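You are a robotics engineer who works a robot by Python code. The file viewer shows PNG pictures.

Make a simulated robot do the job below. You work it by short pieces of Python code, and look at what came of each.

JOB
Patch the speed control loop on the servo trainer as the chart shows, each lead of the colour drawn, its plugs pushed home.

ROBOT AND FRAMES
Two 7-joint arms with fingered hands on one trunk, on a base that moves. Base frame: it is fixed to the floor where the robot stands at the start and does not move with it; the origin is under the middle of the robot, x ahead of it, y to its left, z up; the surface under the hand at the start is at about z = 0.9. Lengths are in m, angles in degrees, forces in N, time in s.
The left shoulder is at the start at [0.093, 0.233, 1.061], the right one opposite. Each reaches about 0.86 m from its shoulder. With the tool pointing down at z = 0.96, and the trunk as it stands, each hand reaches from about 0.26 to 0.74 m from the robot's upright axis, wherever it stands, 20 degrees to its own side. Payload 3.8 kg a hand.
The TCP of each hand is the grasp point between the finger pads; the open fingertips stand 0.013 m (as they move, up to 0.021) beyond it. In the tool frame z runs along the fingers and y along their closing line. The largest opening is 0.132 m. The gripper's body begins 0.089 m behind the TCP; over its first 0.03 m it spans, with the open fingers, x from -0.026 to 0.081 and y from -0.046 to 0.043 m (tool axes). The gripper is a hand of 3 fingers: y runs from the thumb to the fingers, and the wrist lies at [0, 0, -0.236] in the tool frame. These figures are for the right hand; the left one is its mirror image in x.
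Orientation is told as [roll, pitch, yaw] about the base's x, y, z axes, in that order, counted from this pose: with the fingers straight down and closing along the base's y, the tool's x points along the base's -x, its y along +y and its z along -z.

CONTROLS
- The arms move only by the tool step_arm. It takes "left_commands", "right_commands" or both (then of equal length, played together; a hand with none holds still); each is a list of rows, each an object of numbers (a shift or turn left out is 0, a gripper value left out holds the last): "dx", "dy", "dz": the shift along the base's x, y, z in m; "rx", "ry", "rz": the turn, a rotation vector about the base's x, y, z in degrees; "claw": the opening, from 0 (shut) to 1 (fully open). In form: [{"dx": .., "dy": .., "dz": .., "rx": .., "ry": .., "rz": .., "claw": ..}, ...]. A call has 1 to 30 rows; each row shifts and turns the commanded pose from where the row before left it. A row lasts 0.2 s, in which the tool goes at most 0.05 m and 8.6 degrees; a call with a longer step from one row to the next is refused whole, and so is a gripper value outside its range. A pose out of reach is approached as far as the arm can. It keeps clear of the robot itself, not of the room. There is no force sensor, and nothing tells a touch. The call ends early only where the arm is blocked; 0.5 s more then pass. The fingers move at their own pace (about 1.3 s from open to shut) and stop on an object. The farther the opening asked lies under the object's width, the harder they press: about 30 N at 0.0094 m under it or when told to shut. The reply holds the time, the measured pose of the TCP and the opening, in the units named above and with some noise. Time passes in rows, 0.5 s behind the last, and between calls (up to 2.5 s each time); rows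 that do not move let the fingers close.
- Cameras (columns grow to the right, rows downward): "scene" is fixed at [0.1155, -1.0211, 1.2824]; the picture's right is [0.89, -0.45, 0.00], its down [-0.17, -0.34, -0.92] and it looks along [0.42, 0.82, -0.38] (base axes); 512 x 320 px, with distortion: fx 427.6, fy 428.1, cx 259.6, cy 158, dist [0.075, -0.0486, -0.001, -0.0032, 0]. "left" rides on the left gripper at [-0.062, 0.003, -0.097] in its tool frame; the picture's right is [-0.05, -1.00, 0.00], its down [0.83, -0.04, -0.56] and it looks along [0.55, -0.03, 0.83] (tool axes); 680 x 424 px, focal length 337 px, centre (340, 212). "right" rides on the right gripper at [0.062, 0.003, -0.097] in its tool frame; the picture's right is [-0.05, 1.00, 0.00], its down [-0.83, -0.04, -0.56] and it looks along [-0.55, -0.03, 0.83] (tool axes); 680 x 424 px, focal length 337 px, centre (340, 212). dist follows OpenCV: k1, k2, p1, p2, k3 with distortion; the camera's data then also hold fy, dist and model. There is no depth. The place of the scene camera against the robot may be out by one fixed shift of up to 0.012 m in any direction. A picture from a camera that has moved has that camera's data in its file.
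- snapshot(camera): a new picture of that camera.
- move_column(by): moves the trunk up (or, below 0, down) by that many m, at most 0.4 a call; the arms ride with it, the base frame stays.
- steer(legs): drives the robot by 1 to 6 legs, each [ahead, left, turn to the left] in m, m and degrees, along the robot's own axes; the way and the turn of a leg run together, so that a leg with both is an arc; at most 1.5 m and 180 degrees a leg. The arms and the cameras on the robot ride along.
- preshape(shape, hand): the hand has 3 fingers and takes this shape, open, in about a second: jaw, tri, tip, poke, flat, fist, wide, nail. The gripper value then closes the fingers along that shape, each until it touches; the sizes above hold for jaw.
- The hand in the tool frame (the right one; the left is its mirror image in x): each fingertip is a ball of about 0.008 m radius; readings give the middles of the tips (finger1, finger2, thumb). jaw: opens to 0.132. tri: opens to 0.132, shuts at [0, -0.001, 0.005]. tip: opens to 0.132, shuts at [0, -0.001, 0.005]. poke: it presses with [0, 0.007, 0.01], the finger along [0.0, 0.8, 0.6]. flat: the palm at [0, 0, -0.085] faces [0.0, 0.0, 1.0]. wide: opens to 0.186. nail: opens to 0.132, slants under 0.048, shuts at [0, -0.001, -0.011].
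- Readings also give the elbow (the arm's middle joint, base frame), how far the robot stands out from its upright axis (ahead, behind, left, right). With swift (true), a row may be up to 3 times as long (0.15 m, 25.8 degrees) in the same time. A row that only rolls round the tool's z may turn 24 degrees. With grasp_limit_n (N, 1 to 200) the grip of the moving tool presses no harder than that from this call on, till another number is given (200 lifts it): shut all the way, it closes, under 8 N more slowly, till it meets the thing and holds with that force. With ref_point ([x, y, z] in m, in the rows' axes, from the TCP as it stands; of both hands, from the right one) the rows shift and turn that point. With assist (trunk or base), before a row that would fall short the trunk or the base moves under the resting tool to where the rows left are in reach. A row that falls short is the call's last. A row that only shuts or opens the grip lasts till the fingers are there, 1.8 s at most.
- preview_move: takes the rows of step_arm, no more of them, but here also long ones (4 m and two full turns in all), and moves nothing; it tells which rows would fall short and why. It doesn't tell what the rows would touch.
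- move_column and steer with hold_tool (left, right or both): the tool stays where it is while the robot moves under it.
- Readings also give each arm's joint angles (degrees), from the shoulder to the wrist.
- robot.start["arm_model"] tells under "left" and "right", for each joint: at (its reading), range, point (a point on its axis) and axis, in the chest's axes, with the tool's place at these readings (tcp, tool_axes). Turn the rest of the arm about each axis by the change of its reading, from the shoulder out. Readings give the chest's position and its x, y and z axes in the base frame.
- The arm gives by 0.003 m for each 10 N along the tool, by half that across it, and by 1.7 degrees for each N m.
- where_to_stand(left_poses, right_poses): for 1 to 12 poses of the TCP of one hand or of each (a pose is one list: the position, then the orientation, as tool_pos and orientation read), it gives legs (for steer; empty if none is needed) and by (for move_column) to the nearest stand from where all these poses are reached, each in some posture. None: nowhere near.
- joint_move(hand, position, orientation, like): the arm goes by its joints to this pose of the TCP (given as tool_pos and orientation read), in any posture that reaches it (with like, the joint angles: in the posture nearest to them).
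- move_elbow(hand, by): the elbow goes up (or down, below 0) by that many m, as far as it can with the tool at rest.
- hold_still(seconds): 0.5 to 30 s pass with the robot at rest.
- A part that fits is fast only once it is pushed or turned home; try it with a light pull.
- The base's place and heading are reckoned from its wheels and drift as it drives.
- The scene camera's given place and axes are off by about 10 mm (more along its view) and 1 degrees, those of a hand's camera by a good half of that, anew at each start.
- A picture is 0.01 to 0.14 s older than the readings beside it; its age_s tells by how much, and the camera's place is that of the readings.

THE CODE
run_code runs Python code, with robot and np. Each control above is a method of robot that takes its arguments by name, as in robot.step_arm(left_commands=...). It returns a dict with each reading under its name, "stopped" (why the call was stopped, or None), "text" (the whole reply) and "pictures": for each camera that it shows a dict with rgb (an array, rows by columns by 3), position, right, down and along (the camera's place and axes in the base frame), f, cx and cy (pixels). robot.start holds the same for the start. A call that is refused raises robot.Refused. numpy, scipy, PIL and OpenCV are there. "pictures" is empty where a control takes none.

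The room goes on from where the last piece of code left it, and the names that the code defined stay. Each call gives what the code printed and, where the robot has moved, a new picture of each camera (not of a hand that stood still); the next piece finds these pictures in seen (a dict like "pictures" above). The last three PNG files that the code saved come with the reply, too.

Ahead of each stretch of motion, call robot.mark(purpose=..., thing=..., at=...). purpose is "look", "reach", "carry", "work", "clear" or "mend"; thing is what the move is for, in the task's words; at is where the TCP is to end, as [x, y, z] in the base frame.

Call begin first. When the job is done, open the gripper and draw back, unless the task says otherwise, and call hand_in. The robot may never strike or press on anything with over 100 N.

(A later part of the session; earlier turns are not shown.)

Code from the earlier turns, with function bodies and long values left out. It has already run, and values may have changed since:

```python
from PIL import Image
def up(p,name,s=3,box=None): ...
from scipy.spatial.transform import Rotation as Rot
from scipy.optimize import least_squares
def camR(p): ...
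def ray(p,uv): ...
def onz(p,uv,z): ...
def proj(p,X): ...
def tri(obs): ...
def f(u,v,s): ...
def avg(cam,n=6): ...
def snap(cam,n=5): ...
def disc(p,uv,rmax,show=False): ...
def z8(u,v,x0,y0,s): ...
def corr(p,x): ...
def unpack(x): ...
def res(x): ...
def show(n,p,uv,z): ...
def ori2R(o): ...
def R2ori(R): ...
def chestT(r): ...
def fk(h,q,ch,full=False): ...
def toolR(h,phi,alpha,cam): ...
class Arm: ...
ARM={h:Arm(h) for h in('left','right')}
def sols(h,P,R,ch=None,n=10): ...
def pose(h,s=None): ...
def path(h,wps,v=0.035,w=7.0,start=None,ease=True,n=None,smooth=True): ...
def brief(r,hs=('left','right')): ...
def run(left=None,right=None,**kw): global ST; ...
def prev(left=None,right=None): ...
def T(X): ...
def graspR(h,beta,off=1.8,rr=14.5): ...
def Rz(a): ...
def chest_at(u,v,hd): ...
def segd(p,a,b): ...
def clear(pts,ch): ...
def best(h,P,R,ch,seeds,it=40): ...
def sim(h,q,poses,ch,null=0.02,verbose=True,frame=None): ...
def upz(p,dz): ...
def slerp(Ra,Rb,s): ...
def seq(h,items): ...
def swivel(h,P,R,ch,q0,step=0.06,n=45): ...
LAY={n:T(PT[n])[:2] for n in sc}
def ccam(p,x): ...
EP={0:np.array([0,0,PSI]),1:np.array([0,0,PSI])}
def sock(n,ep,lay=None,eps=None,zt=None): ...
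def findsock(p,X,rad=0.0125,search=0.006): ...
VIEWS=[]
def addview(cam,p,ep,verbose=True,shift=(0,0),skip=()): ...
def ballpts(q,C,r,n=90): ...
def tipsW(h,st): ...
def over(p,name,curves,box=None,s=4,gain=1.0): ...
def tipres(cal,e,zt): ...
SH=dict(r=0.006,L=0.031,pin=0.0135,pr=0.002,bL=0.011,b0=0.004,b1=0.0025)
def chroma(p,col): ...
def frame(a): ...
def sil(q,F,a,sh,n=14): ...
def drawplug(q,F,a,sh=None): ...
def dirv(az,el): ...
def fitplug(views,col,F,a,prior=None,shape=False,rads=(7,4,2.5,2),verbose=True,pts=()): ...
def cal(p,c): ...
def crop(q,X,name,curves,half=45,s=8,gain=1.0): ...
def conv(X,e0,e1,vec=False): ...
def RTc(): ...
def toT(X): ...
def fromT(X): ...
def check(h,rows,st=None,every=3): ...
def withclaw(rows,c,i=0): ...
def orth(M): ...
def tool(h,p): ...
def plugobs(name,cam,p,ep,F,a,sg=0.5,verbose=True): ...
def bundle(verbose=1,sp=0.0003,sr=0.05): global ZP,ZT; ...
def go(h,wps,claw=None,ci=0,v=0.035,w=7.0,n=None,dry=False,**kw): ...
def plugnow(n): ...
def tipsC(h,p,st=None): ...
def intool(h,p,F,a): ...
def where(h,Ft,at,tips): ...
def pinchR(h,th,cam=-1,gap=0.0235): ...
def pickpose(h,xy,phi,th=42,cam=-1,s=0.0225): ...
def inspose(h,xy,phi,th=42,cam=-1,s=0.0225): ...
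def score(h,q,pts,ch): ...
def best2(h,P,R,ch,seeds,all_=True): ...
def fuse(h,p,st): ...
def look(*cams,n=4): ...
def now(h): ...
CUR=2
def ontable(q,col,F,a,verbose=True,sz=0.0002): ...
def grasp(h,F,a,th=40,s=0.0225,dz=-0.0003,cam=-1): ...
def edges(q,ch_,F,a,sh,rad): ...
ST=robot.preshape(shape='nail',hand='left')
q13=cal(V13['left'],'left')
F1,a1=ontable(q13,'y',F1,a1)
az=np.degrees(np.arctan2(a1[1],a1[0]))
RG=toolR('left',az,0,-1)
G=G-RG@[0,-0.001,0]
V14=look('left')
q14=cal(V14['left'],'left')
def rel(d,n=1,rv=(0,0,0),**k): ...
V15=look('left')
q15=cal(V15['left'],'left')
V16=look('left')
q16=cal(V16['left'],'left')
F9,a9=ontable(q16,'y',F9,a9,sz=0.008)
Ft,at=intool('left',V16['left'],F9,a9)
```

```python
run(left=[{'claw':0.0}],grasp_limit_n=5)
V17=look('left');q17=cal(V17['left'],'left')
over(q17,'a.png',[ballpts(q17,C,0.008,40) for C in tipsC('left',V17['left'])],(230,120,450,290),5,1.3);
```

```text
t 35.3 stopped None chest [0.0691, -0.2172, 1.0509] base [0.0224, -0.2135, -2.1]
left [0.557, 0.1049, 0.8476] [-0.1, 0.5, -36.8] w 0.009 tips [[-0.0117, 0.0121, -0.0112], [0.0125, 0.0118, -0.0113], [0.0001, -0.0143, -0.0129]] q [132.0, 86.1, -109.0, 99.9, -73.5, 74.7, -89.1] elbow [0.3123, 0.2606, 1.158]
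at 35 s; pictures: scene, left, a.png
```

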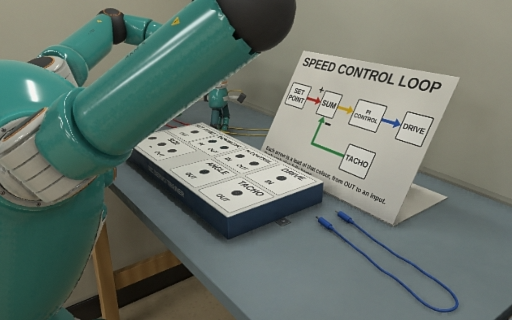

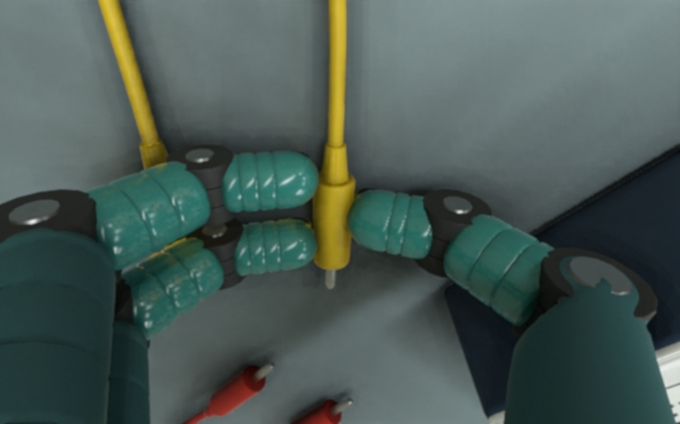

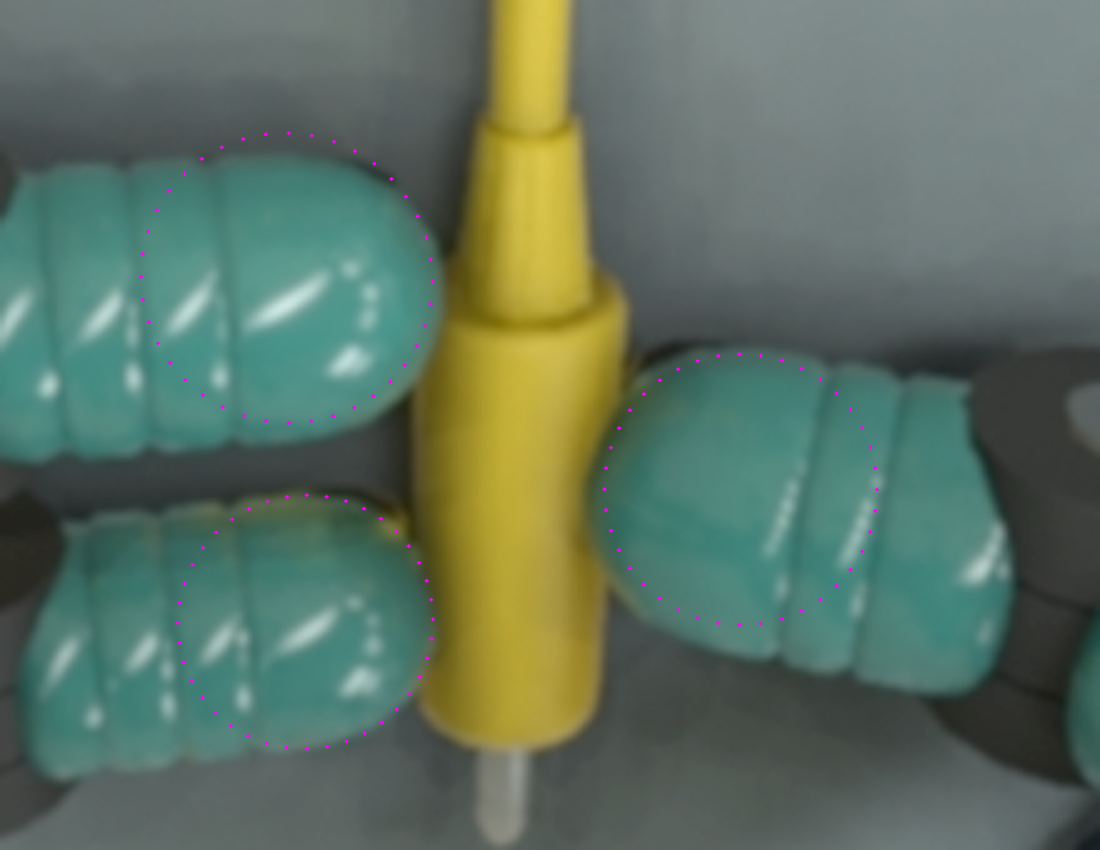

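```python
robot.mark(purpose='carry',thing='yellow lead, first plug to PI CONTROL IN',at=[0.49,-0.19,0.925])
run(left=[{'dz':0.005},{'dz':0.008},{'dz':0.008},{'dz':0.008}])
V18=look('left');q18=cal(V18['left'],'left')
over(q18,'a.png',[],(230,120,450,290),5,1.3);
```

```text
t 36.6 stopped None chest [0.0714, -0.2179, 1.0482] base [0.0224, -0.2135, -2.1]
left [0.5566, 0.1057, 0.8768] [-0.1, 0.5, -36.8] w 0.0073 tips [[-0.0119, 0.011, -0.0112], [0.012, 0.0111, -0.0099], [0.0009, -0.0134, -0.0125]] q [137.8, 86.8, -110.9, 99.3, -71.3, 78.1, -89.9] elbow [0.3065, 0.2591, 1.1683]
at 37 s; pictures: scene, left, a.png
```

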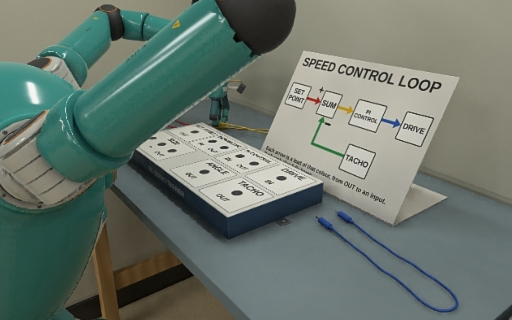

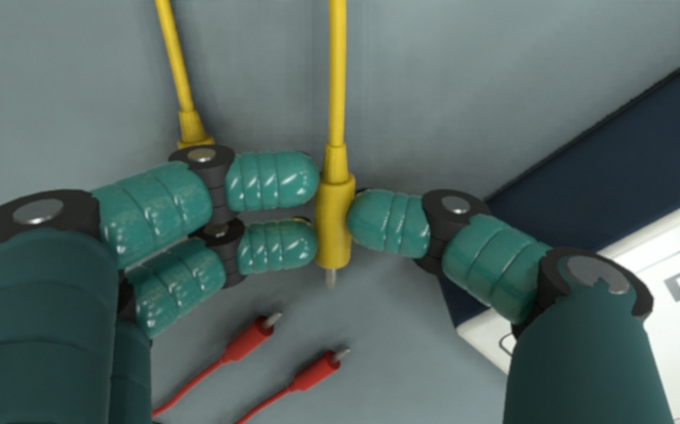

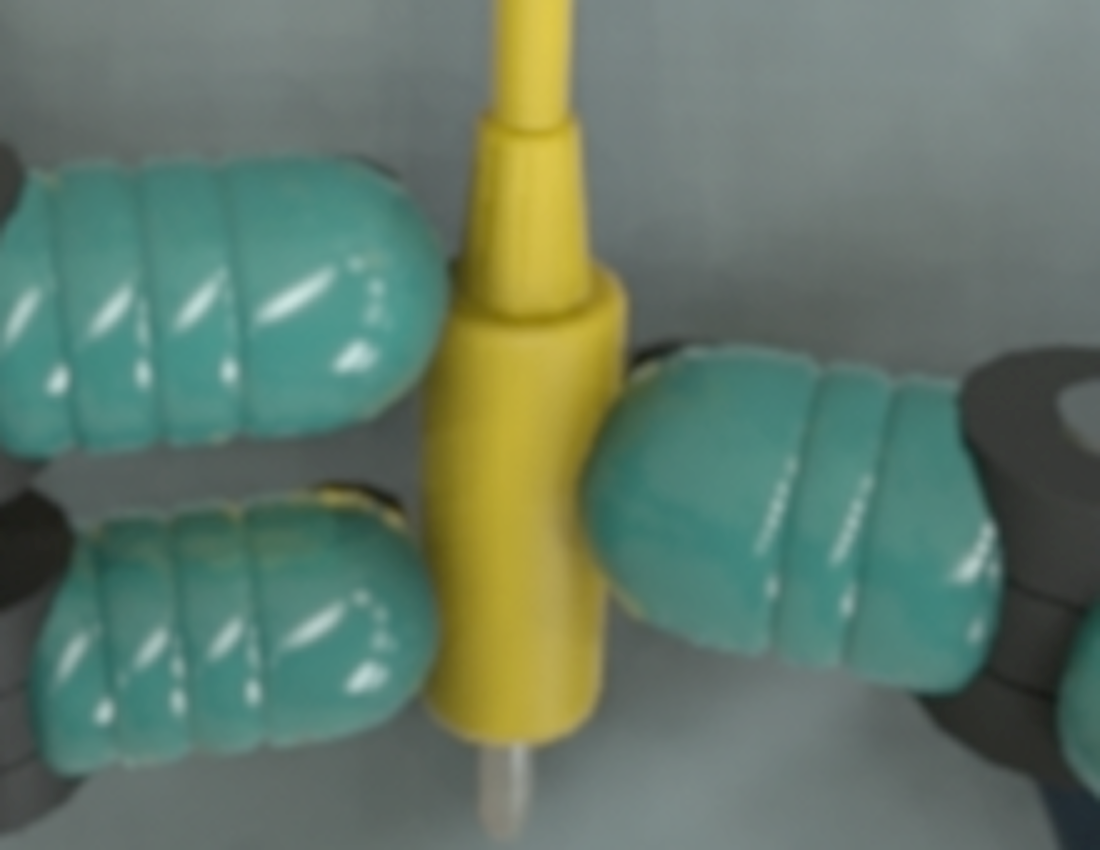

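```python
def inhand(h,d,col,Ft=(0.017,-0.001,-0.011),at=(1,0,0),verbose=True,pts=(),sz=0.002):
    p=d[h];q=cal(p,h);P,R=tool(h,p);Ft=np.array(Ft,float);at=np.array(at,float)
    F,a,_=fitplug([q],col,P+R@Ft,R@at,prior=lambda F,a:[((R.T@(F-P))[2]-Ft[2])/sz],verbose=verbose,pts=pts)
    return R.T@(F-P),R.T@a
V19=look('left')
for d in(V17,V18,V19):
    Ft,at=inhand('left',d,'y');print(Ft,at);where('left',Ft,at,d['st']['left_fingertips'])
q=cal(V19['left'],'left');P,R=tool('left',V19['left']);over(q,'a.png',drawplug(q,P+R@Ft,R@at),(260,120,410,300),5,1.3);
def holdpose(h,Ft,at,tip,head,tilt):
    """TCP pose that puts the pin tip at tip, pin down, the tool heading head (table frame), wrist raised by tilt"""
    zt=np.array([0,0,1.]);zt=zt-at*(at@zt);zt/=np.linalg.norm(zt);A_=np.array([at,zt,np.cross(at,zt)]).T
    d=dirv(np.radians(head)+EP[CUR][2],0);t=np.radians(tilt);Z=np.array([0,0,1.])
    aw=-Z*np.cos(t)-d*np.sin(t);zw=d*np.cos(t)-Z*np.sin(t);R=np.array([aw,zw,np.cross(aw,zw)]).T@A_.T
    return np.array(tip)-R@(Ft+at*SH['pin']),R
Xs=sock('piI',CUR);print(Xs)
for head in(-105,-115,-125):
    Hh,RH=holdpose('left',Ft,at,Xs+[0,0,0.035],head,5)
    P,R=now('left')
    rows=path('left',[(P+[-0.01,-0.02,0.07],slerp(R,RH,0.12)),((P+Hh)/2+[-0.02,0,0.085],slerp(R,RH,0.55)),(Hh,RH)],start=(P,R),v=0.028,w=6)
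    print(head);check('left',rows,every=5);prev(left=rows)
```

```text
F [0.5448 0.1136 0.861 ] a [-0.8087  0.587  -0.0377] az 144.0 el -2.2 n [24] cost 5.7 sd [0.41 0.3  0.45 0.52 0.73] 
[ 0.0156 -0.0012 -0.0132] [ 0.9989 -0.0142  0.0449]
    A s 27.3 radial 13.3    B s 3.2 radial 13.1    T s 15.3 radial 13.4  theta 2.6
F [0.5414 0.1153 0.8867] a [-0.7988  0.5927  0.1034] az 143.4 el 5.9 n [25] cost 6.0 sd [0.35 0.27 0.45 0.7  1.04] 
[ 0.0184 -0.0014 -0.01  ] [ 0.9954 -0.0044 -0.0958]
    A s 30.1 radial 12.9    B s 6.4 radial 12.5    T s 17.1 radial 12.8  theta -5.5
F [0.5412 0.1151 0.8869] a [-0.7973  0.5928  0.1141] az 143.4 el 6.6 n [25] cost 6.4 sd [0.35 0.27 0.47 0.72 1.08] 
[ 0.0185 -0.0014 -0.0099] [ 0.9943 -0.0038 -0.1068]
    A s 30.2 radial 13.1    B s 6.5 radial 12.5    T s 17.2 radial 12.9  theta -6.1
[ 0.4885 -0.195   0.9013]
-105
1 [ 138.   88. -109.  100.  -71.   79.  -91.] elbowT [0.34 0.21 1.17] wristT [0.57 0.02 1.12] err 0.000 m 31 {'wall': 0.21, 'table': 0.19, 'trunk': 0.31}
6 [ 140.   98.  -99.  107.  -58.   73. -102.] elbowT [0.3  0.25 1.16] wristT [0.52 0.05 1.18] err 0.000 m 30 {'wall': 0.17, 'table': 0.19, 'trunk': 0.31}
11 [ 134.  104.  -95.  116.  -38.   54. -122.] elbowT [0.28 0.27 1.15] wristT [0.49 0.06 1.16] err 0.000 m 28 {'wall': 0.15, 'table': 0.18, 'trunk': 0.3}
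16 [ 115.   96.  -90.  119.   -3.   36. -170.] elbowT [0.32 0.25 1.13] wristT [0.49 0.02 1.06] err 0.000 m 1 {'wall': 0.17, 'table': 0.14, 'trunk': 0.28}
21 [  67.   67.  -37.  111.  -22.   41. -172.] elbowT [0.36 0.2  0.94] wristT [ 0.51 -0.05  0.96] err 0.000 m 0 {'wall': 0.22, 'table': 0.02, 'trunk': 0.27}
21 rows: every row is in reach
left fingertips at the last pose, as now bent (base frame): [[0.5, -0.195, 0.98], [0.5, -0.197, 0.956], [0.477, -0.193, 0.968]]
-115
1 [ 138.   88. -109.  100.  -70.   79.  -91.] elbowT [0.34 0.21 1.17] wristT [0.57 0.02 1.12] err 0.000 m 31 {'wall': 0.21, 'table': 0.19, 'trunk': 0.31}
6 [ 139.   97.  -99.  104.  -55.   74. -106.] elbowT [0.3  0.25 1.16] wristT [0.53 0.05 1.18] err 0.000 m 31 {'wall': 0.17, 'table': 0.19, 'trunk': 0.32}
11 [ 132.  101.  -94.  111.  -33.   59. -129.] elbowT [0.29 0.26 1.15] wristT [0.51 0.06 1.16] err 0.000 m 33 {'wall': 0.16, 'table': 0.18, 'trunk': 0.31}
16 [ 113.   92.  -88.  112.   -3.   47. -171.] elbowT [0.34 0.24 1.12] wristT [0.52 0.01 1.06] err 0.000 m 0 {'wall': 0.18, 'table': 0.14, 'trunk': 0.29}
21 [  71.   62.  -38.  102.  -23.   55. -171.] elbowT [0.37 0.18 0.93] wristT [ 0.55 -0.07  0.96] err 0.000 m 0 {'wall': 0.24, 'table': 0.01, 'trunk': 0.28}
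21 rows: every row is in reach
left fingertips at the last pose, as now bent (base frame): [[0.5, -0.198, 0.98], [0.5, -0.199, 0.956], [0.477, -0.191, 0.968]]
-125
1 [ 138.   88. -109.  100.  -70.   79.  -91.] elbowT [0.34 0.21 1.17] wristT [0.57 0.02 1.12] err 0.000 m 31 {'wall': 0.21, 'table': 0.19, 'trunk': 0.31}
6 [ 138.   96.  -99.  102.  -53.   77. -109.] elbowT [0.31 0.24 1.16] wristT [0.54 0.05 1.18] err 0.000 m 31 {'wall': 0.18, 'table': 0.19, 'trunk': 0.32}
11 [ 131.   98.  -94.  106.  -31.   66. -132.] elbowT [0.3  0.25 1.15] wristT [0.53 0.06 1.16] err 0.000 m 38 {'wall': 0.17, 'table': 0.18, 'trunk': 0.32}
16 [ 115.   89.  -88.  105.   -7.   58. -166.] elbowT [0.35 0.23 1.12] wristT [0.55 0.01 1.07] err 0.000 m 5 {'wall': 0.19, 'table': 0.15, 'trunk': 0.31}
21 [  78.   60.  -43.   94.  -20.   68. -172.] elbowT [0.39 0.16 0.95] wristT [ 0.58 -0.08  0.97] err 0.000 m 0 {'wall': 0.26, 'table': 0.02, 'trunk': 0.29}
22 [  77.   57.  -40.   92.  -22.   69. -172.] elbowT [0.39 0.15 0.93] wristT [ 0.58 -0.09  0.96] err 0.000 m 0 {'wall': 0.27, 'table': 0.01, 'trunk': 0.29}
22 rows: every row is in reach
left fingertips at the last pose, as now bent (base frame): [[0.499, -0.2, 0.98], [0.499, -0.201, 0.956], [0.478, -0.189, 0.968]]
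at 37 s; pictures: scene, a.png
```

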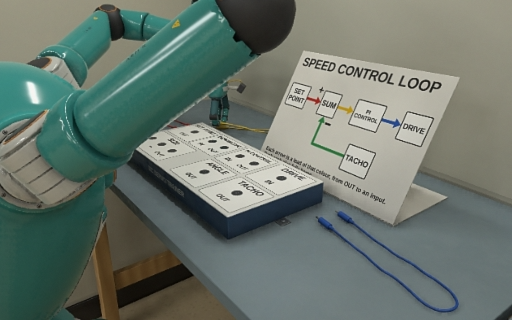

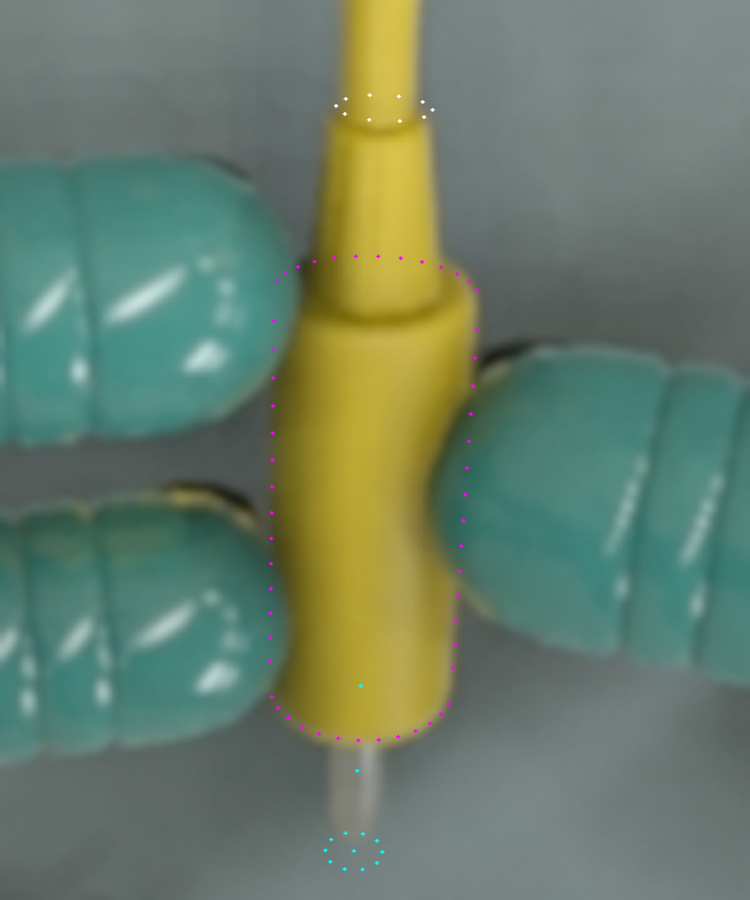

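```python
Ft=np.array([0.0170,-0.0013,-0.0112]);at=np.array([1,-0.005,0.0]);at/=np.linalg.norm(at)
def boxd(p,lo,hi): return np.linalg.norm(np.maximum(np.maximum(np.array(lo)-p,p-np.array(hi)),0))
def clear(pts,ch):
    e,w,s=pts[3],pts[5],pts[1];c={}
    samp=[(e,0.06),(0.67*e+0.33*w,0.052),(0.33*e+0.67*w,0.048),((e+s)/2,0.058)]
    c['wall']=min(0.475-p[1]-r for p,r in samp+[(w,0.05)])
    c['table']=min(min(boxd(p,[0.195,-1,0],[1,0.39,0.852]),boxd(p,[0.275,-0.483,0],[0.509,0.008,0.902]))-r for p,r in samp)
    loc=[(p-ch[1])@ch[0] for p in(e,(e+w)/2,w)]
    c['trunk']=min(segd(p,np.array([0.02,np.clip(p[1],-0.03,0.03),0.0]),np.array([0.0,np.clip(p[1],-0.03,0.03),-0.2]))-0.20 for p in loc)
    return c
def chT(st=None):
    ch=chestT(st or ST);return RTc().T@ch[0],toT(ch[1])
def poseT(p): return toT(p[0]),RTc().T@p[1]
SF=[[120,90,-90,120,-120,-30,-60],[120,90,-90,120,-90,-30,-90],[120,90,-90,115,20,40,150],[100,70,-60,120,-50,30,-130],[120,90,-90,120,120,-30,60]]
def table(h,sk,heads,tilt,ch,seeds=SF,F_=None,a_=None):
    for head in heads:
        P,R=poseT(holdpose(h,Ft if F_ is None else F_,at if a_ is None else a_,sock(sk,CUR)-[0,0,0.006],head,tilt));out=[]
        for s in seeds:
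            b=best2(h,P,R,ch,[s])
            if b[0]>-50 and not any(np.abs(b[1]-o[1]).max()<25 for o in out): out.append(b)
        print(sk,head,' | '.join('%d %s el%s'%(b[0],b[1].round().astype(int),b[2].round(2)) for b in out))
table('left','piI',(-125,-110,-95,-80,-65),6,chT())
table('left','sumO',(-125,-110,-95,-80),6,chT())
```

```text
piI -125 16 [ 132   60 -131   93 -147  -70  -43] el[0.43 0.08 1.14] | 27 [ 123   64 -117   93   23   66  145] el[0.42 0.11 1.11] | 0 [  76   57  -43   93  -29   69 -172] el[0.39 0.15 0.93] | 5 [ 81  60 -50  93 157 -66   3] el[0.4  0.15 0.95]
piI -110 21 [ 130   70 -126  107 -142  -52  -48] el[0.41 0.14 1.14] | 31 [ 121   73 -113  107   29   48  139] el[0.4  0.16 1.11] | 2 [  68   64  -39  106  -32   49 -168] el[0.36 0.19 0.93] | 6 [ 73  67 -47 107 155 -46   6] el[0.37 0.19 0.95]
piI -95 24 [ 127   77 -123  120 -123  -36  -66] el[0.39 0.17 1.13] | 23 [ 125   78 -119  120   54   34  116] el[0.39 0.18 1.13] | 8 [  63   70  -39  119  -38   26 -161] el[0.34 0.22 0.94] | 10 [ 66  72 -43 120 149 -25  13] el[0.35 0.22 0.96]
piI -80 12 [ 132   77 -130  132  -82  -36 -104] el[0.38 0.17 1.15] | 12 [ 64  76 -46 131  65  -4  97] el[0.33 0.24 0.97] | 12 [ 135   76 -134  131   98   38   76] el[0.39 0.16 1.15]
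piI -65 3 [ 140   68 -141  141  -52  -57 -126] el[0.4  0.12 1.17] | 3 [ 58  70 -42 141   4 -27 154] el[0.33 0.23 0.93] | 3 [ 140   67 -142  141  128   57   54] el[0.4  0.12 1.18]
sumO -125 0 [ 142   85 -147  121 -162  -66  -49] el[0.35 0.21 1.16] | 22 [ 122   93 -120  122    8   63  143] el[0.33 0.24 1.12] | 3 [  39   70  -12  120  -30   71 -169] el[0.27 0.26 0.91] | 9 [ 40  71 -13 120 152 -70  10] el[0.27 0.27 0.92]
sumO -110 2 [ 140   99 -145  130 -161  -51  -48] el[0.3  0.26 1.14] | 13 [ 42  98 -33 130   1  48 157] el[0.26 0.3  1.06] | 5 [  24   71    0  129  -33   57 -166] el[0.22 0.29 0.92] | 12 [ 24  76  -3 129 152 -54   9] el[0.23 0.3  0.94]
sumO -95 5 [   6  109   -6  138 -151  -36  -51] el[0.24 0.3  1.11] | 5 [  9 109  -9 139  30  37 128] el[0.24 0.29 1.12] | 5 [   9   73    9  139  -36   39 -166] el[0.17 0.31 0.94] | 5 [  7  80   7 138 155 -35   4] el[0.18 0.32 0.97]
sumO -80
at 37 s; pictures: none, as the robot has not moved
```

```python
from scipy.interpolate import CubicSpline, PchipInterpolator
def jpath(h,qs,ch,v=0.03,w=6.5,P0=None,P1=None):
    """rows along a smooth joint path through qs; ends are shifted onto the poses P0, P1"""
    A=ARM[h];qs=np.array(qs,float);t=np.r_[0,np.cumsum(np.linalg.norm(np.diff(qs,axis=0),axis=1))];sp=CubicSpline(t/t[-1],qs,bc_type='natural')
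    s=np.linspace(0,1,301);fk_=[A.fk(sp(x),ch) for x in s];P=np.array([x[0] for x in fk_]);R=Rot.from_matrix([x[1] for x in fk_])
    dl=np.maximum(np.linalg.norm(np.diff(P,axis=0),axis=1)/v,np.degrees((R[1:]*R[:-1].inv()).magnitude())/w);L=np.r_[0,np.cumsum(dl)]
    N=int(np.ceil(L[-1]+1.8));k=np.ones(N);k[0]=k[-1]=0.35;k[1]=k[-2]=0.75;u=np.interp(np.r_[0,np.cumsum(k)]/k.sum()*L[-1],L,s)
    Q=sp(u);fk_=[A.fk(q,ch) for q in Q];P=np.array([x[0] for x in fk_]);R=[x[1] for x in fk_];fr=np.r_[0,np.cumsum(k)]/k.sum()
    if P0 is not None:
        d0,d1=P0[0]-P[0],P1[0]-P[-1];r0,r1=Rot.from_matrix(P0[1]@R[0].T).as_rotvec(),Rot.from_matrix(P1[1]@R[-1].T).as_rotvec()
        P=P+np.outer(1-fr,d0)+np.outer(fr,d1);R=[Rot.from_rotvec((1-f_)*r0+f_*r1).as_matrix()@r for f_,r in zip(fr,R)]
    rows=[rel(P[i+1]-P[i],1,Rot.from_matrix(R[i+1]@R[i].T).as_rotvec(degrees=True))[0] for i in range(N)]
    return rows,Q,P,R
def check(h,rows,st=None,every=3,null=0.03):
    st=st or ST;A=ARM[h];ch=chestT(st);q=np.array(st[h+'_joint angles'],float);P,R,_,_=A.fk(q,ch);Fm=RTc()
    for i,x in enumerate(rows):
        d=np.array([x.get(k,0) for k in('dx','dy','dz')]);rv=np.array([x.get(k,0) for k in('rx','ry','rz')])
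        for j in range(2):
            P=P+d/2;R=Rot.from_rotvec(rv/2,degrees=True).as_matrix()@R
            q,*_=A.ik(P,R,q,ch,it=11,null=null);q,e,m,pts=A.ik(P,R,q,ch,it=3,null=0)
        if i%every==0 or i==len(rows)-1: print(i+1,q.round().astype(int),'tcp',toT(P).round(2),'el',toT(pts[3]).round(2),'wr',toT(pts[5]).round(2),'e%.3f m%d'%(e,m),[round(float(v),2) for v in clear(np.array([toT(p) for p in pts]),chT(st)).values()])
    return q
def wristik(h,q,Wt,ch,elz=None):
    """first four joints that put the wrist at Wt (table frame), nearest to q"""
    A=ARM[h];q=np.array(q,float)
    def r(x):
        pts=A.fk(np.r_[x,q[4:]],ch)[2];return np.r_[(pts[5]-fromT(Wt))*1000,(x-q[:4])*0.05,[] if elz is None else (pts[3][2]-elz)*300]
    return np.r_[least_squares(r,q[:4]).x,q[4:]]
ch=chestT(ST);A=ARM['left'];q0=np.array(ST['left_joint angles'],float)
Hh,RH=holdpose('left',Ft,at,Xs+[0,0,0.03],-108,6)
q3,e,m,pts=A.ik(Hh,RH,[132,72,-122,108,-140,-50,-48],ch,null=0.05);print(q3,e)
P,R=now('left')
q1,*_=A.ik(P+[-0.025,-0.015,0.075],R,q0,ch,null=0.02);q1[5]-=6
q2=wristik('left',[134,84,-112,120,-92,0,-84],[0.44,-0.01,1.10],ch,1.16)
rows,Q,PP,RR=jpath('left',[q0,q1,q2,q3],ch,P0=(P,R),P1=(Hh,RH))
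print(q1.round(),q2.round());check('left',rows,every=2);prev(left=rows);
```

```text
[ 131.5322   74.6359 -121.357   110.5169 -144.0955  -47.2053  -42.1701] 2.0917730475989418e-16
[ 142.   90. -102.  103.  -69.   84.  -86.] [ 140.   98. -109.  130.  -92.    0.  -84.]
1 [ 138   87 -110  100  -71   79  -89] tcp [0.57 0.01 0.89] el [0.35 0.21 1.17] wr [0.57 0.01 1.12] e0.000 m31 [0.21, 0.18, 0.31]
3 [ 143   89 -106  102  -69   82  -87] tcp [ 0.56 -0.01  0.93] el [0.34 0.21 1.18] wr [0.55 0.01 1.17] e0.000 m27 [0.2, 0.19, 0.31]
5 [ 148   92 -102  105  -67   83  -84] tcp [ 0.55 -0.03  0.99] el [0.32 0.22 1.19] wr [0.52 0.   1.22] e0.000 m22 [0.19, 0.19, 0.3]
7 [149  95 -98 111 -68  75 -83] tcp [ 0.54 -0.07  1.02] el [0.31 0.24 1.19] wr [0.48 0.   1.24] e0.000 m21 [0.18, 0.2, 0.29]
9 [147  97 -96 117 -72  62 -83] tcp [ 0.55 -0.11  1.03] el [0.3  0.24 1.18] wr [ 0.47 -0.    1.22] e0.000 m23 [0.17, 0.2, 0.28]
11 [142  98 -95 121 -76  47 -84] tcp [ 0.55 -0.14  1.03] el [0.3  0.25 1.17] wr [ 0.45 -0.    1.19] e0.000 m22 [0.17, 0.19, 0.27]
13 [138  99 -95 125 -81  30 -85] tcp [ 0.55 -0.18  1.04] el [0.3  0.25 1.16] wr [ 0.45 -0.01  1.16] e0.000 m18 [0.16, 0.19, 0.25]
15 [133  99 -96 129 -87  13 -85] tcp [ 0.54 -0.21  1.04] el [0.3  0.25 1.15] wr [ 0.44 -0.01  1.12] e0.000 m15 [0.16, 0.19, 0.24]
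17 [ 126   98  -96  130 -101   -3  -77] tcp [ 0.52 -0.23  1.05] el [0.31 0.25 1.14] wr [ 0.44 -0.01  1.09] e0.000 m13 [0.16, 0.17, 0.23]
19 [ 123   94 -100  128 -112  -20  -72] tcp [ 0.49 -0.25  1.05] el [0.33 0.24 1.14] wr [ 0.45 -0.02  1.05] e0.000 m15 [0.17, 0.14, 0.23]
21 [ 124   88 -106  122 -128  -33  -58] tcp [ 0.47 -0.27  1.03] el [0.35 0.22 1.13] wr [ 0.48 -0.03  1.02] e0.000 m21 [0.2, 0.11, 0.25]
23 [ 126   80 -113  114 -142  -42  -45] tcp [ 0.45 -0.28  0.99] el [0.38 0.18 1.13] wr [ 0.5  -0.05  1.  ] e0.000 m22 [0.23, 0.09, 0.27]
25 [ 128   76 -116  110 -147  -46  -39] tcp [ 0.45 -0.28  0.96] el [0.39 0.16 1.14] wr [ 0.52 -0.06  0.99] e0.000 m16 [0.25, 0.09, 0.27]
25 rows: every row is in reach
left fingertips at the last pose, as now bent (base frame): [[0.5, -0.201, 0.974], [0.5, -0.2, 0.95], [0.477, -0.196, 0.962]]
at 37 s; pictures: scene
```

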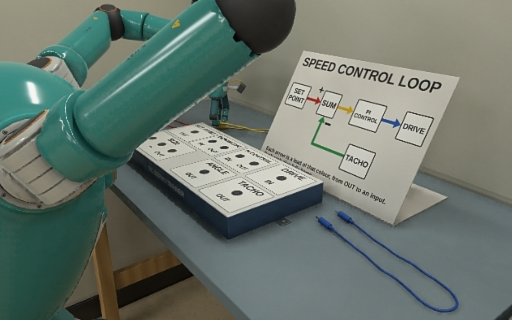

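```python
run(left=rows)
P,R=now('left');print((P-Hh)*1000,Rot.from_matrix(R@RH.T).as_rotvec(degrees=True))
V20=look('left','right','scene')
up(V20['right'],'a.png',2.3);up(V20['scene'],'b.png',6,(110,50,330,200))
```

```text
t 42.1 stopped None chest [0.0687, -0.2168, 1.0494] base [0.0224, -0.2136, -2.1]
left [0.4877, -0.2091, 0.9605] [0.5, -84.3, -98.8] w 0.0073 tips [[-0.0121, 0.0093, -0.0126], [0.0122, 0.0112, -0.0113], [0.0002, -0.0139, -0.0117]] q [130.8, 73.9, -121.6, 109.6, -143.4, -48.1, -42.8] elbow [0.3643, 0.2147, 1.1493]
[ 1.3356  0.3387 -1.4179] [-0.2999  0.2879  0.0012]
at 42 s; pictures: scene, left, a.png, b.png
```

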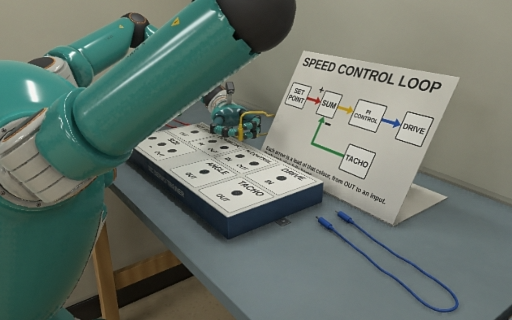

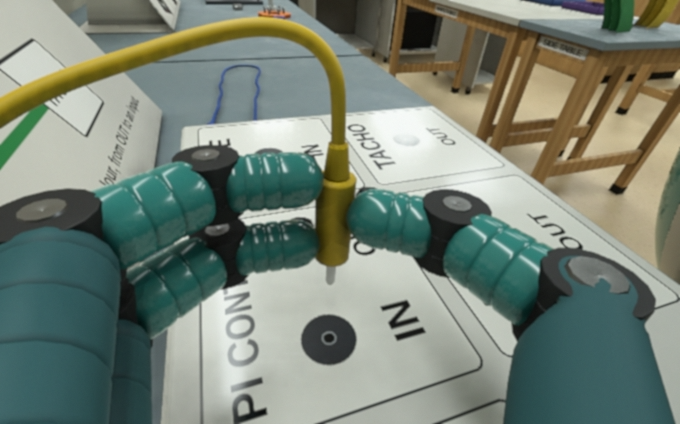

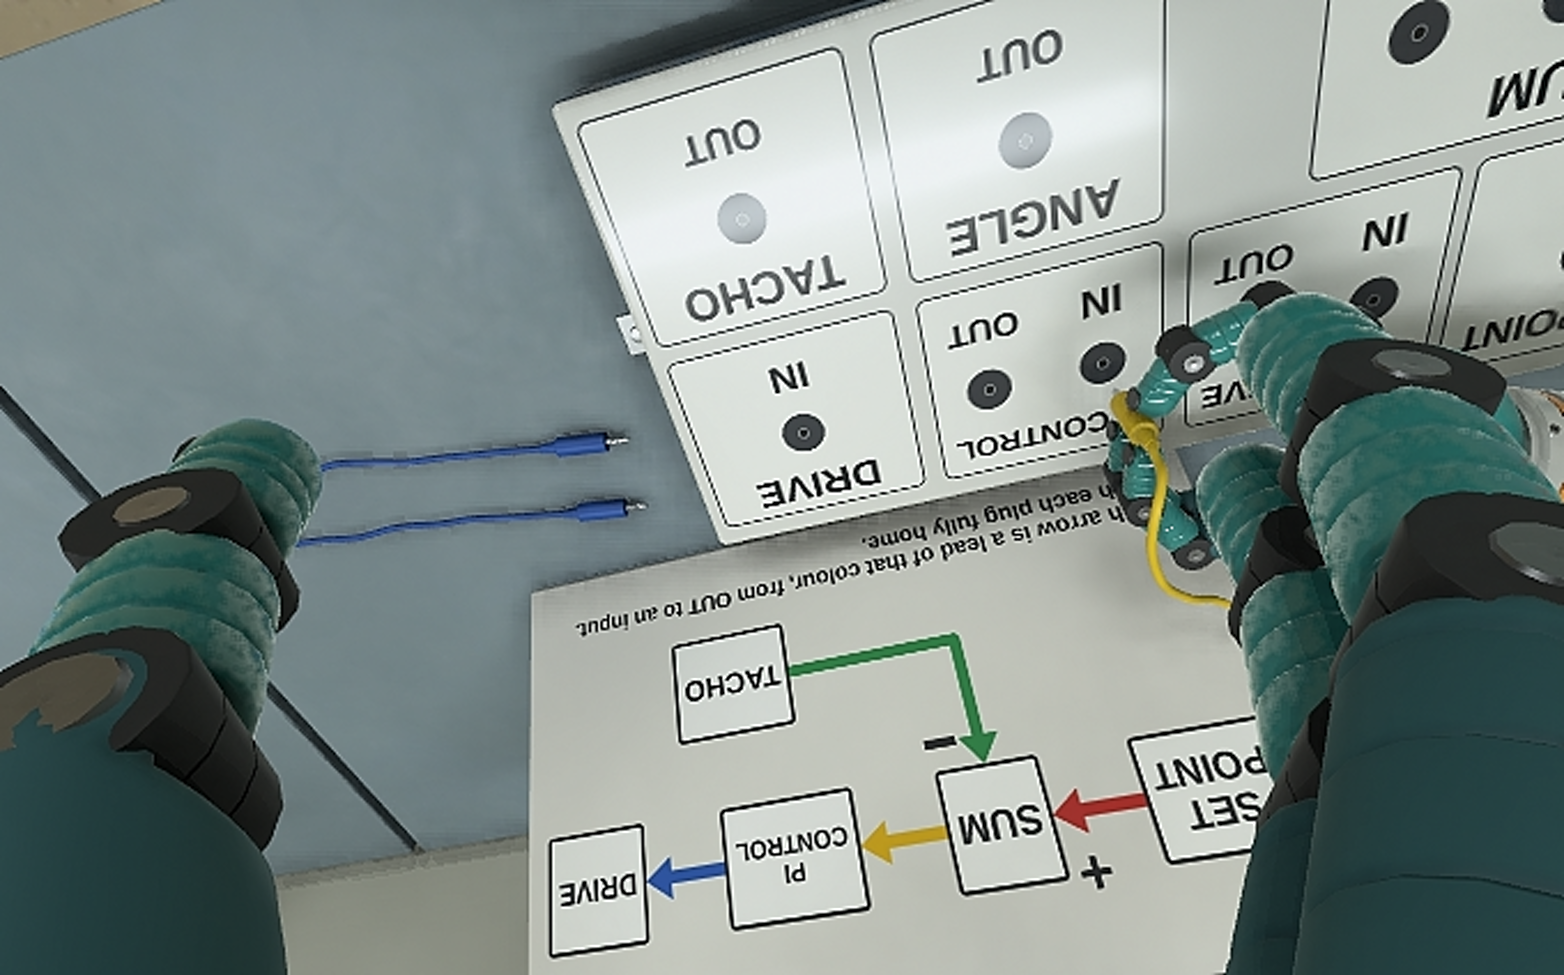

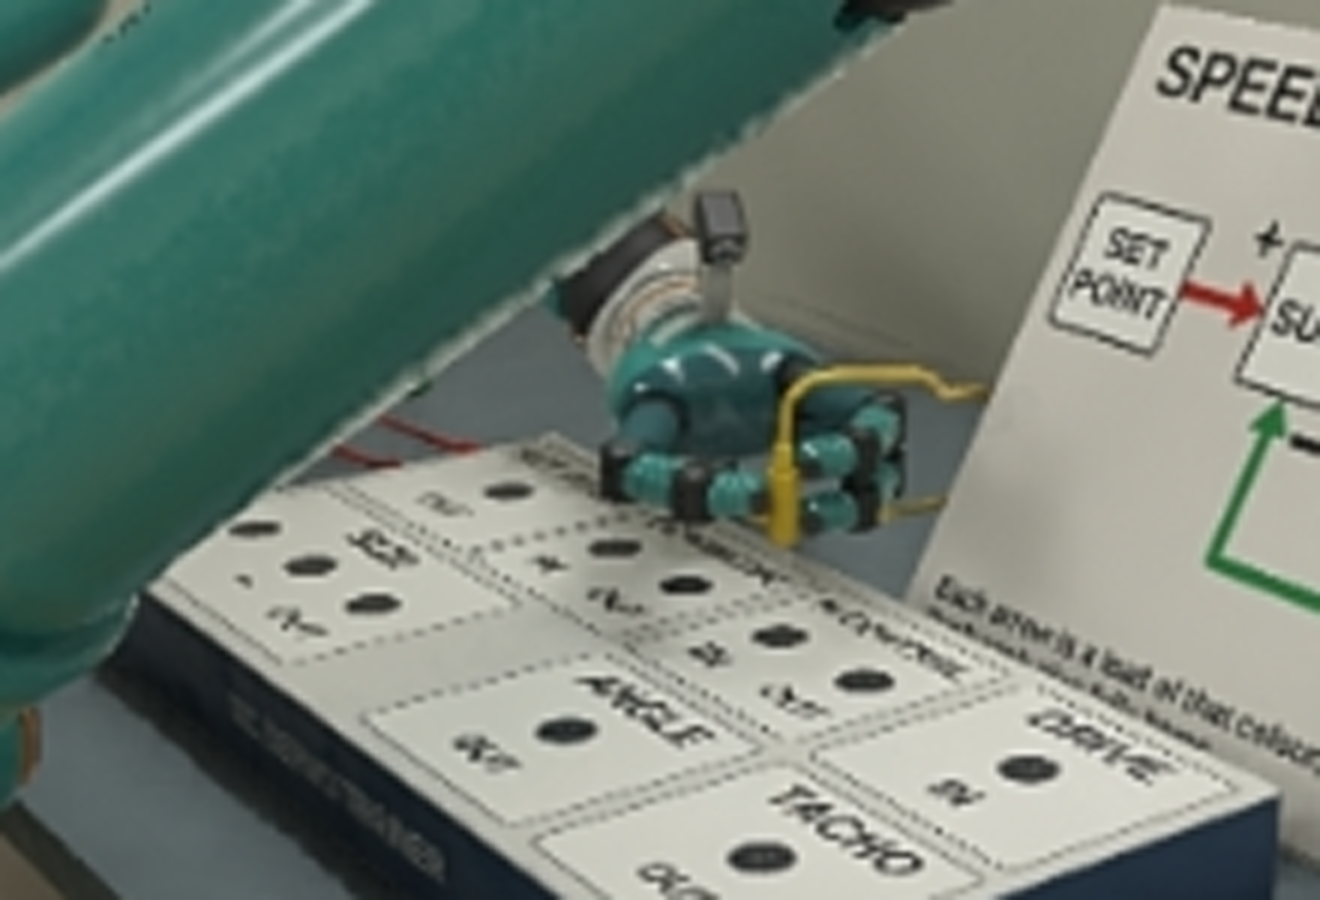

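```python
def locate(cam,p,skip=(),verbose=False,minel=0.2,sp=0.0006,sr=0.12):
    """calibrated picture, nudged onto the sockets that it shows"""
    q=cal(p,cam);o={}
    for n in LAY:
        X=sock(n,CUR);uv=proj(q,X);d=X-q['position'];H_,W_=p['rgb'].shape[:2]
        if n in skip or d@q['along']<0.03 or not(0<uv[0]<W_ and 0<uv[1]<H_) or -d[2]/np.linalg.norm(d)<minel: continue
        r=findsock(q,X,0.0109,0.005)
        if r is not None and abs(r[1]-10.9)<0.7: o[n]=r[0]
    if not o: print('  no socket in',cam);return q,o
    X=np.array([sock(n,CUR) for n in o]);U=np.array(list(o.values()))
    s=least_squares(lambda x:np.r_[((proj(ccam(q,x),X)-U)/0.25).ravel(),x[:3]/sp,x[3:]/np.radians(sr)],np.zeros(6),x_scale=0.001,loss='soft_l1',f_scale=2)
    if verbose: print('  ',cam,list(o),'nudge',(s.x[:3]*1000).round(1),np.degrees(s.x[3:]).round(2),'rms px %.2f'%(np.sqrt((s.fun[:-6]**2).mean())*0.25))
    return ccam(q,s.x),o
for c in('left','right'):
    q,o=locate(c,V20[c],verbose=True);VIEWS.append(dict(cam=c,p={k:v for k,v in V20[c].items() if k!='rgb'},ep=CUR,o=o))
bundle(1)
def scenecam(p):
    q=cal(p,'scene');R=Rot.from_euler('z',EP[CUR][2]-EP[0][2]).as_matrix();q['position']=conv(q['position'],0,CUR)
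    for k in('right','down','along'): q[k]=R@q[k]
    return q
ql,_=locate('left',V20['left'],verbose=True);qr,_=locate('right',V20['right'],verbose=True);qs=scenecam(V20['scene'])
P,R=tool('left',V20['left'])
F,a,_=fitplug([ql,qr],'y',P+R@Ft,R@at)
print('in hand',R.T@(F-P),R.T@a)
Image.fromarray(crop(ql,F,None,drawplug(ql,F,a),90,5,1.2)).save('a.png');crop(qr,F,'b.png',drawplug(qr,F,a),35,12);crop(qs,F-a*0.01,'c.png',drawplug(qs,F,a),22,16);
```

```text
left ['piI'] nudge [ 0.8 -2.   0.4] [ 0.13  0.07 -0.02] rms px 0.06
   right ['sumO', 'dI', 'piI', 'piO', 'drv', 'ang', 'tac'] nudge [ 0.1 -0.7  0.1] [ 0.14 -0.04 -0.05] rms px 0.08
left [2.4 4.6 6.2] [0.55 0.29 0.25] sd [0.5 0.4 0.5]
right [3.7 0.9 8.5] [0.01 0.08 0.09] sd [0.8 0.7 0.7]
cost 30.4 ZT 0.9005 +- 0.0006 ZP 0.8572 +- 0.0006 {0: (array([ 0.0006, -0.0035]), 9.9), 1: (array([ 0.0039, -0.0038]), 9.3), 2: (array([ 0.0016, -0.0055]), 9.81)}
   left ['piI'] nudge [ 0.2 -0.5  0.2] [ 0.05  0.02 -0.  ] rms px 0.02
   right ['sumO', 'dI', 'piI', 'piO', 'drv', 'ang', 'tac'] nudge [ 0.1 -0.4  0.1] [ 0.08 -0.01 -0.05] rms px 0.06
F [ 0.4895 -0.1996  0.9435] a [ 0.0967  0.1047 -0.9898] az 47.3 el -81.8 n [22, 23] cost 20.8 sd [0.2  0.26 0.2  0.27 0.65] 
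in hand [ 0.0169 -0.0009 -0.0078] [ 0.9966  0.0798 -0.0195]
at 42 s; pictures: a.png, b.png, c.png
```

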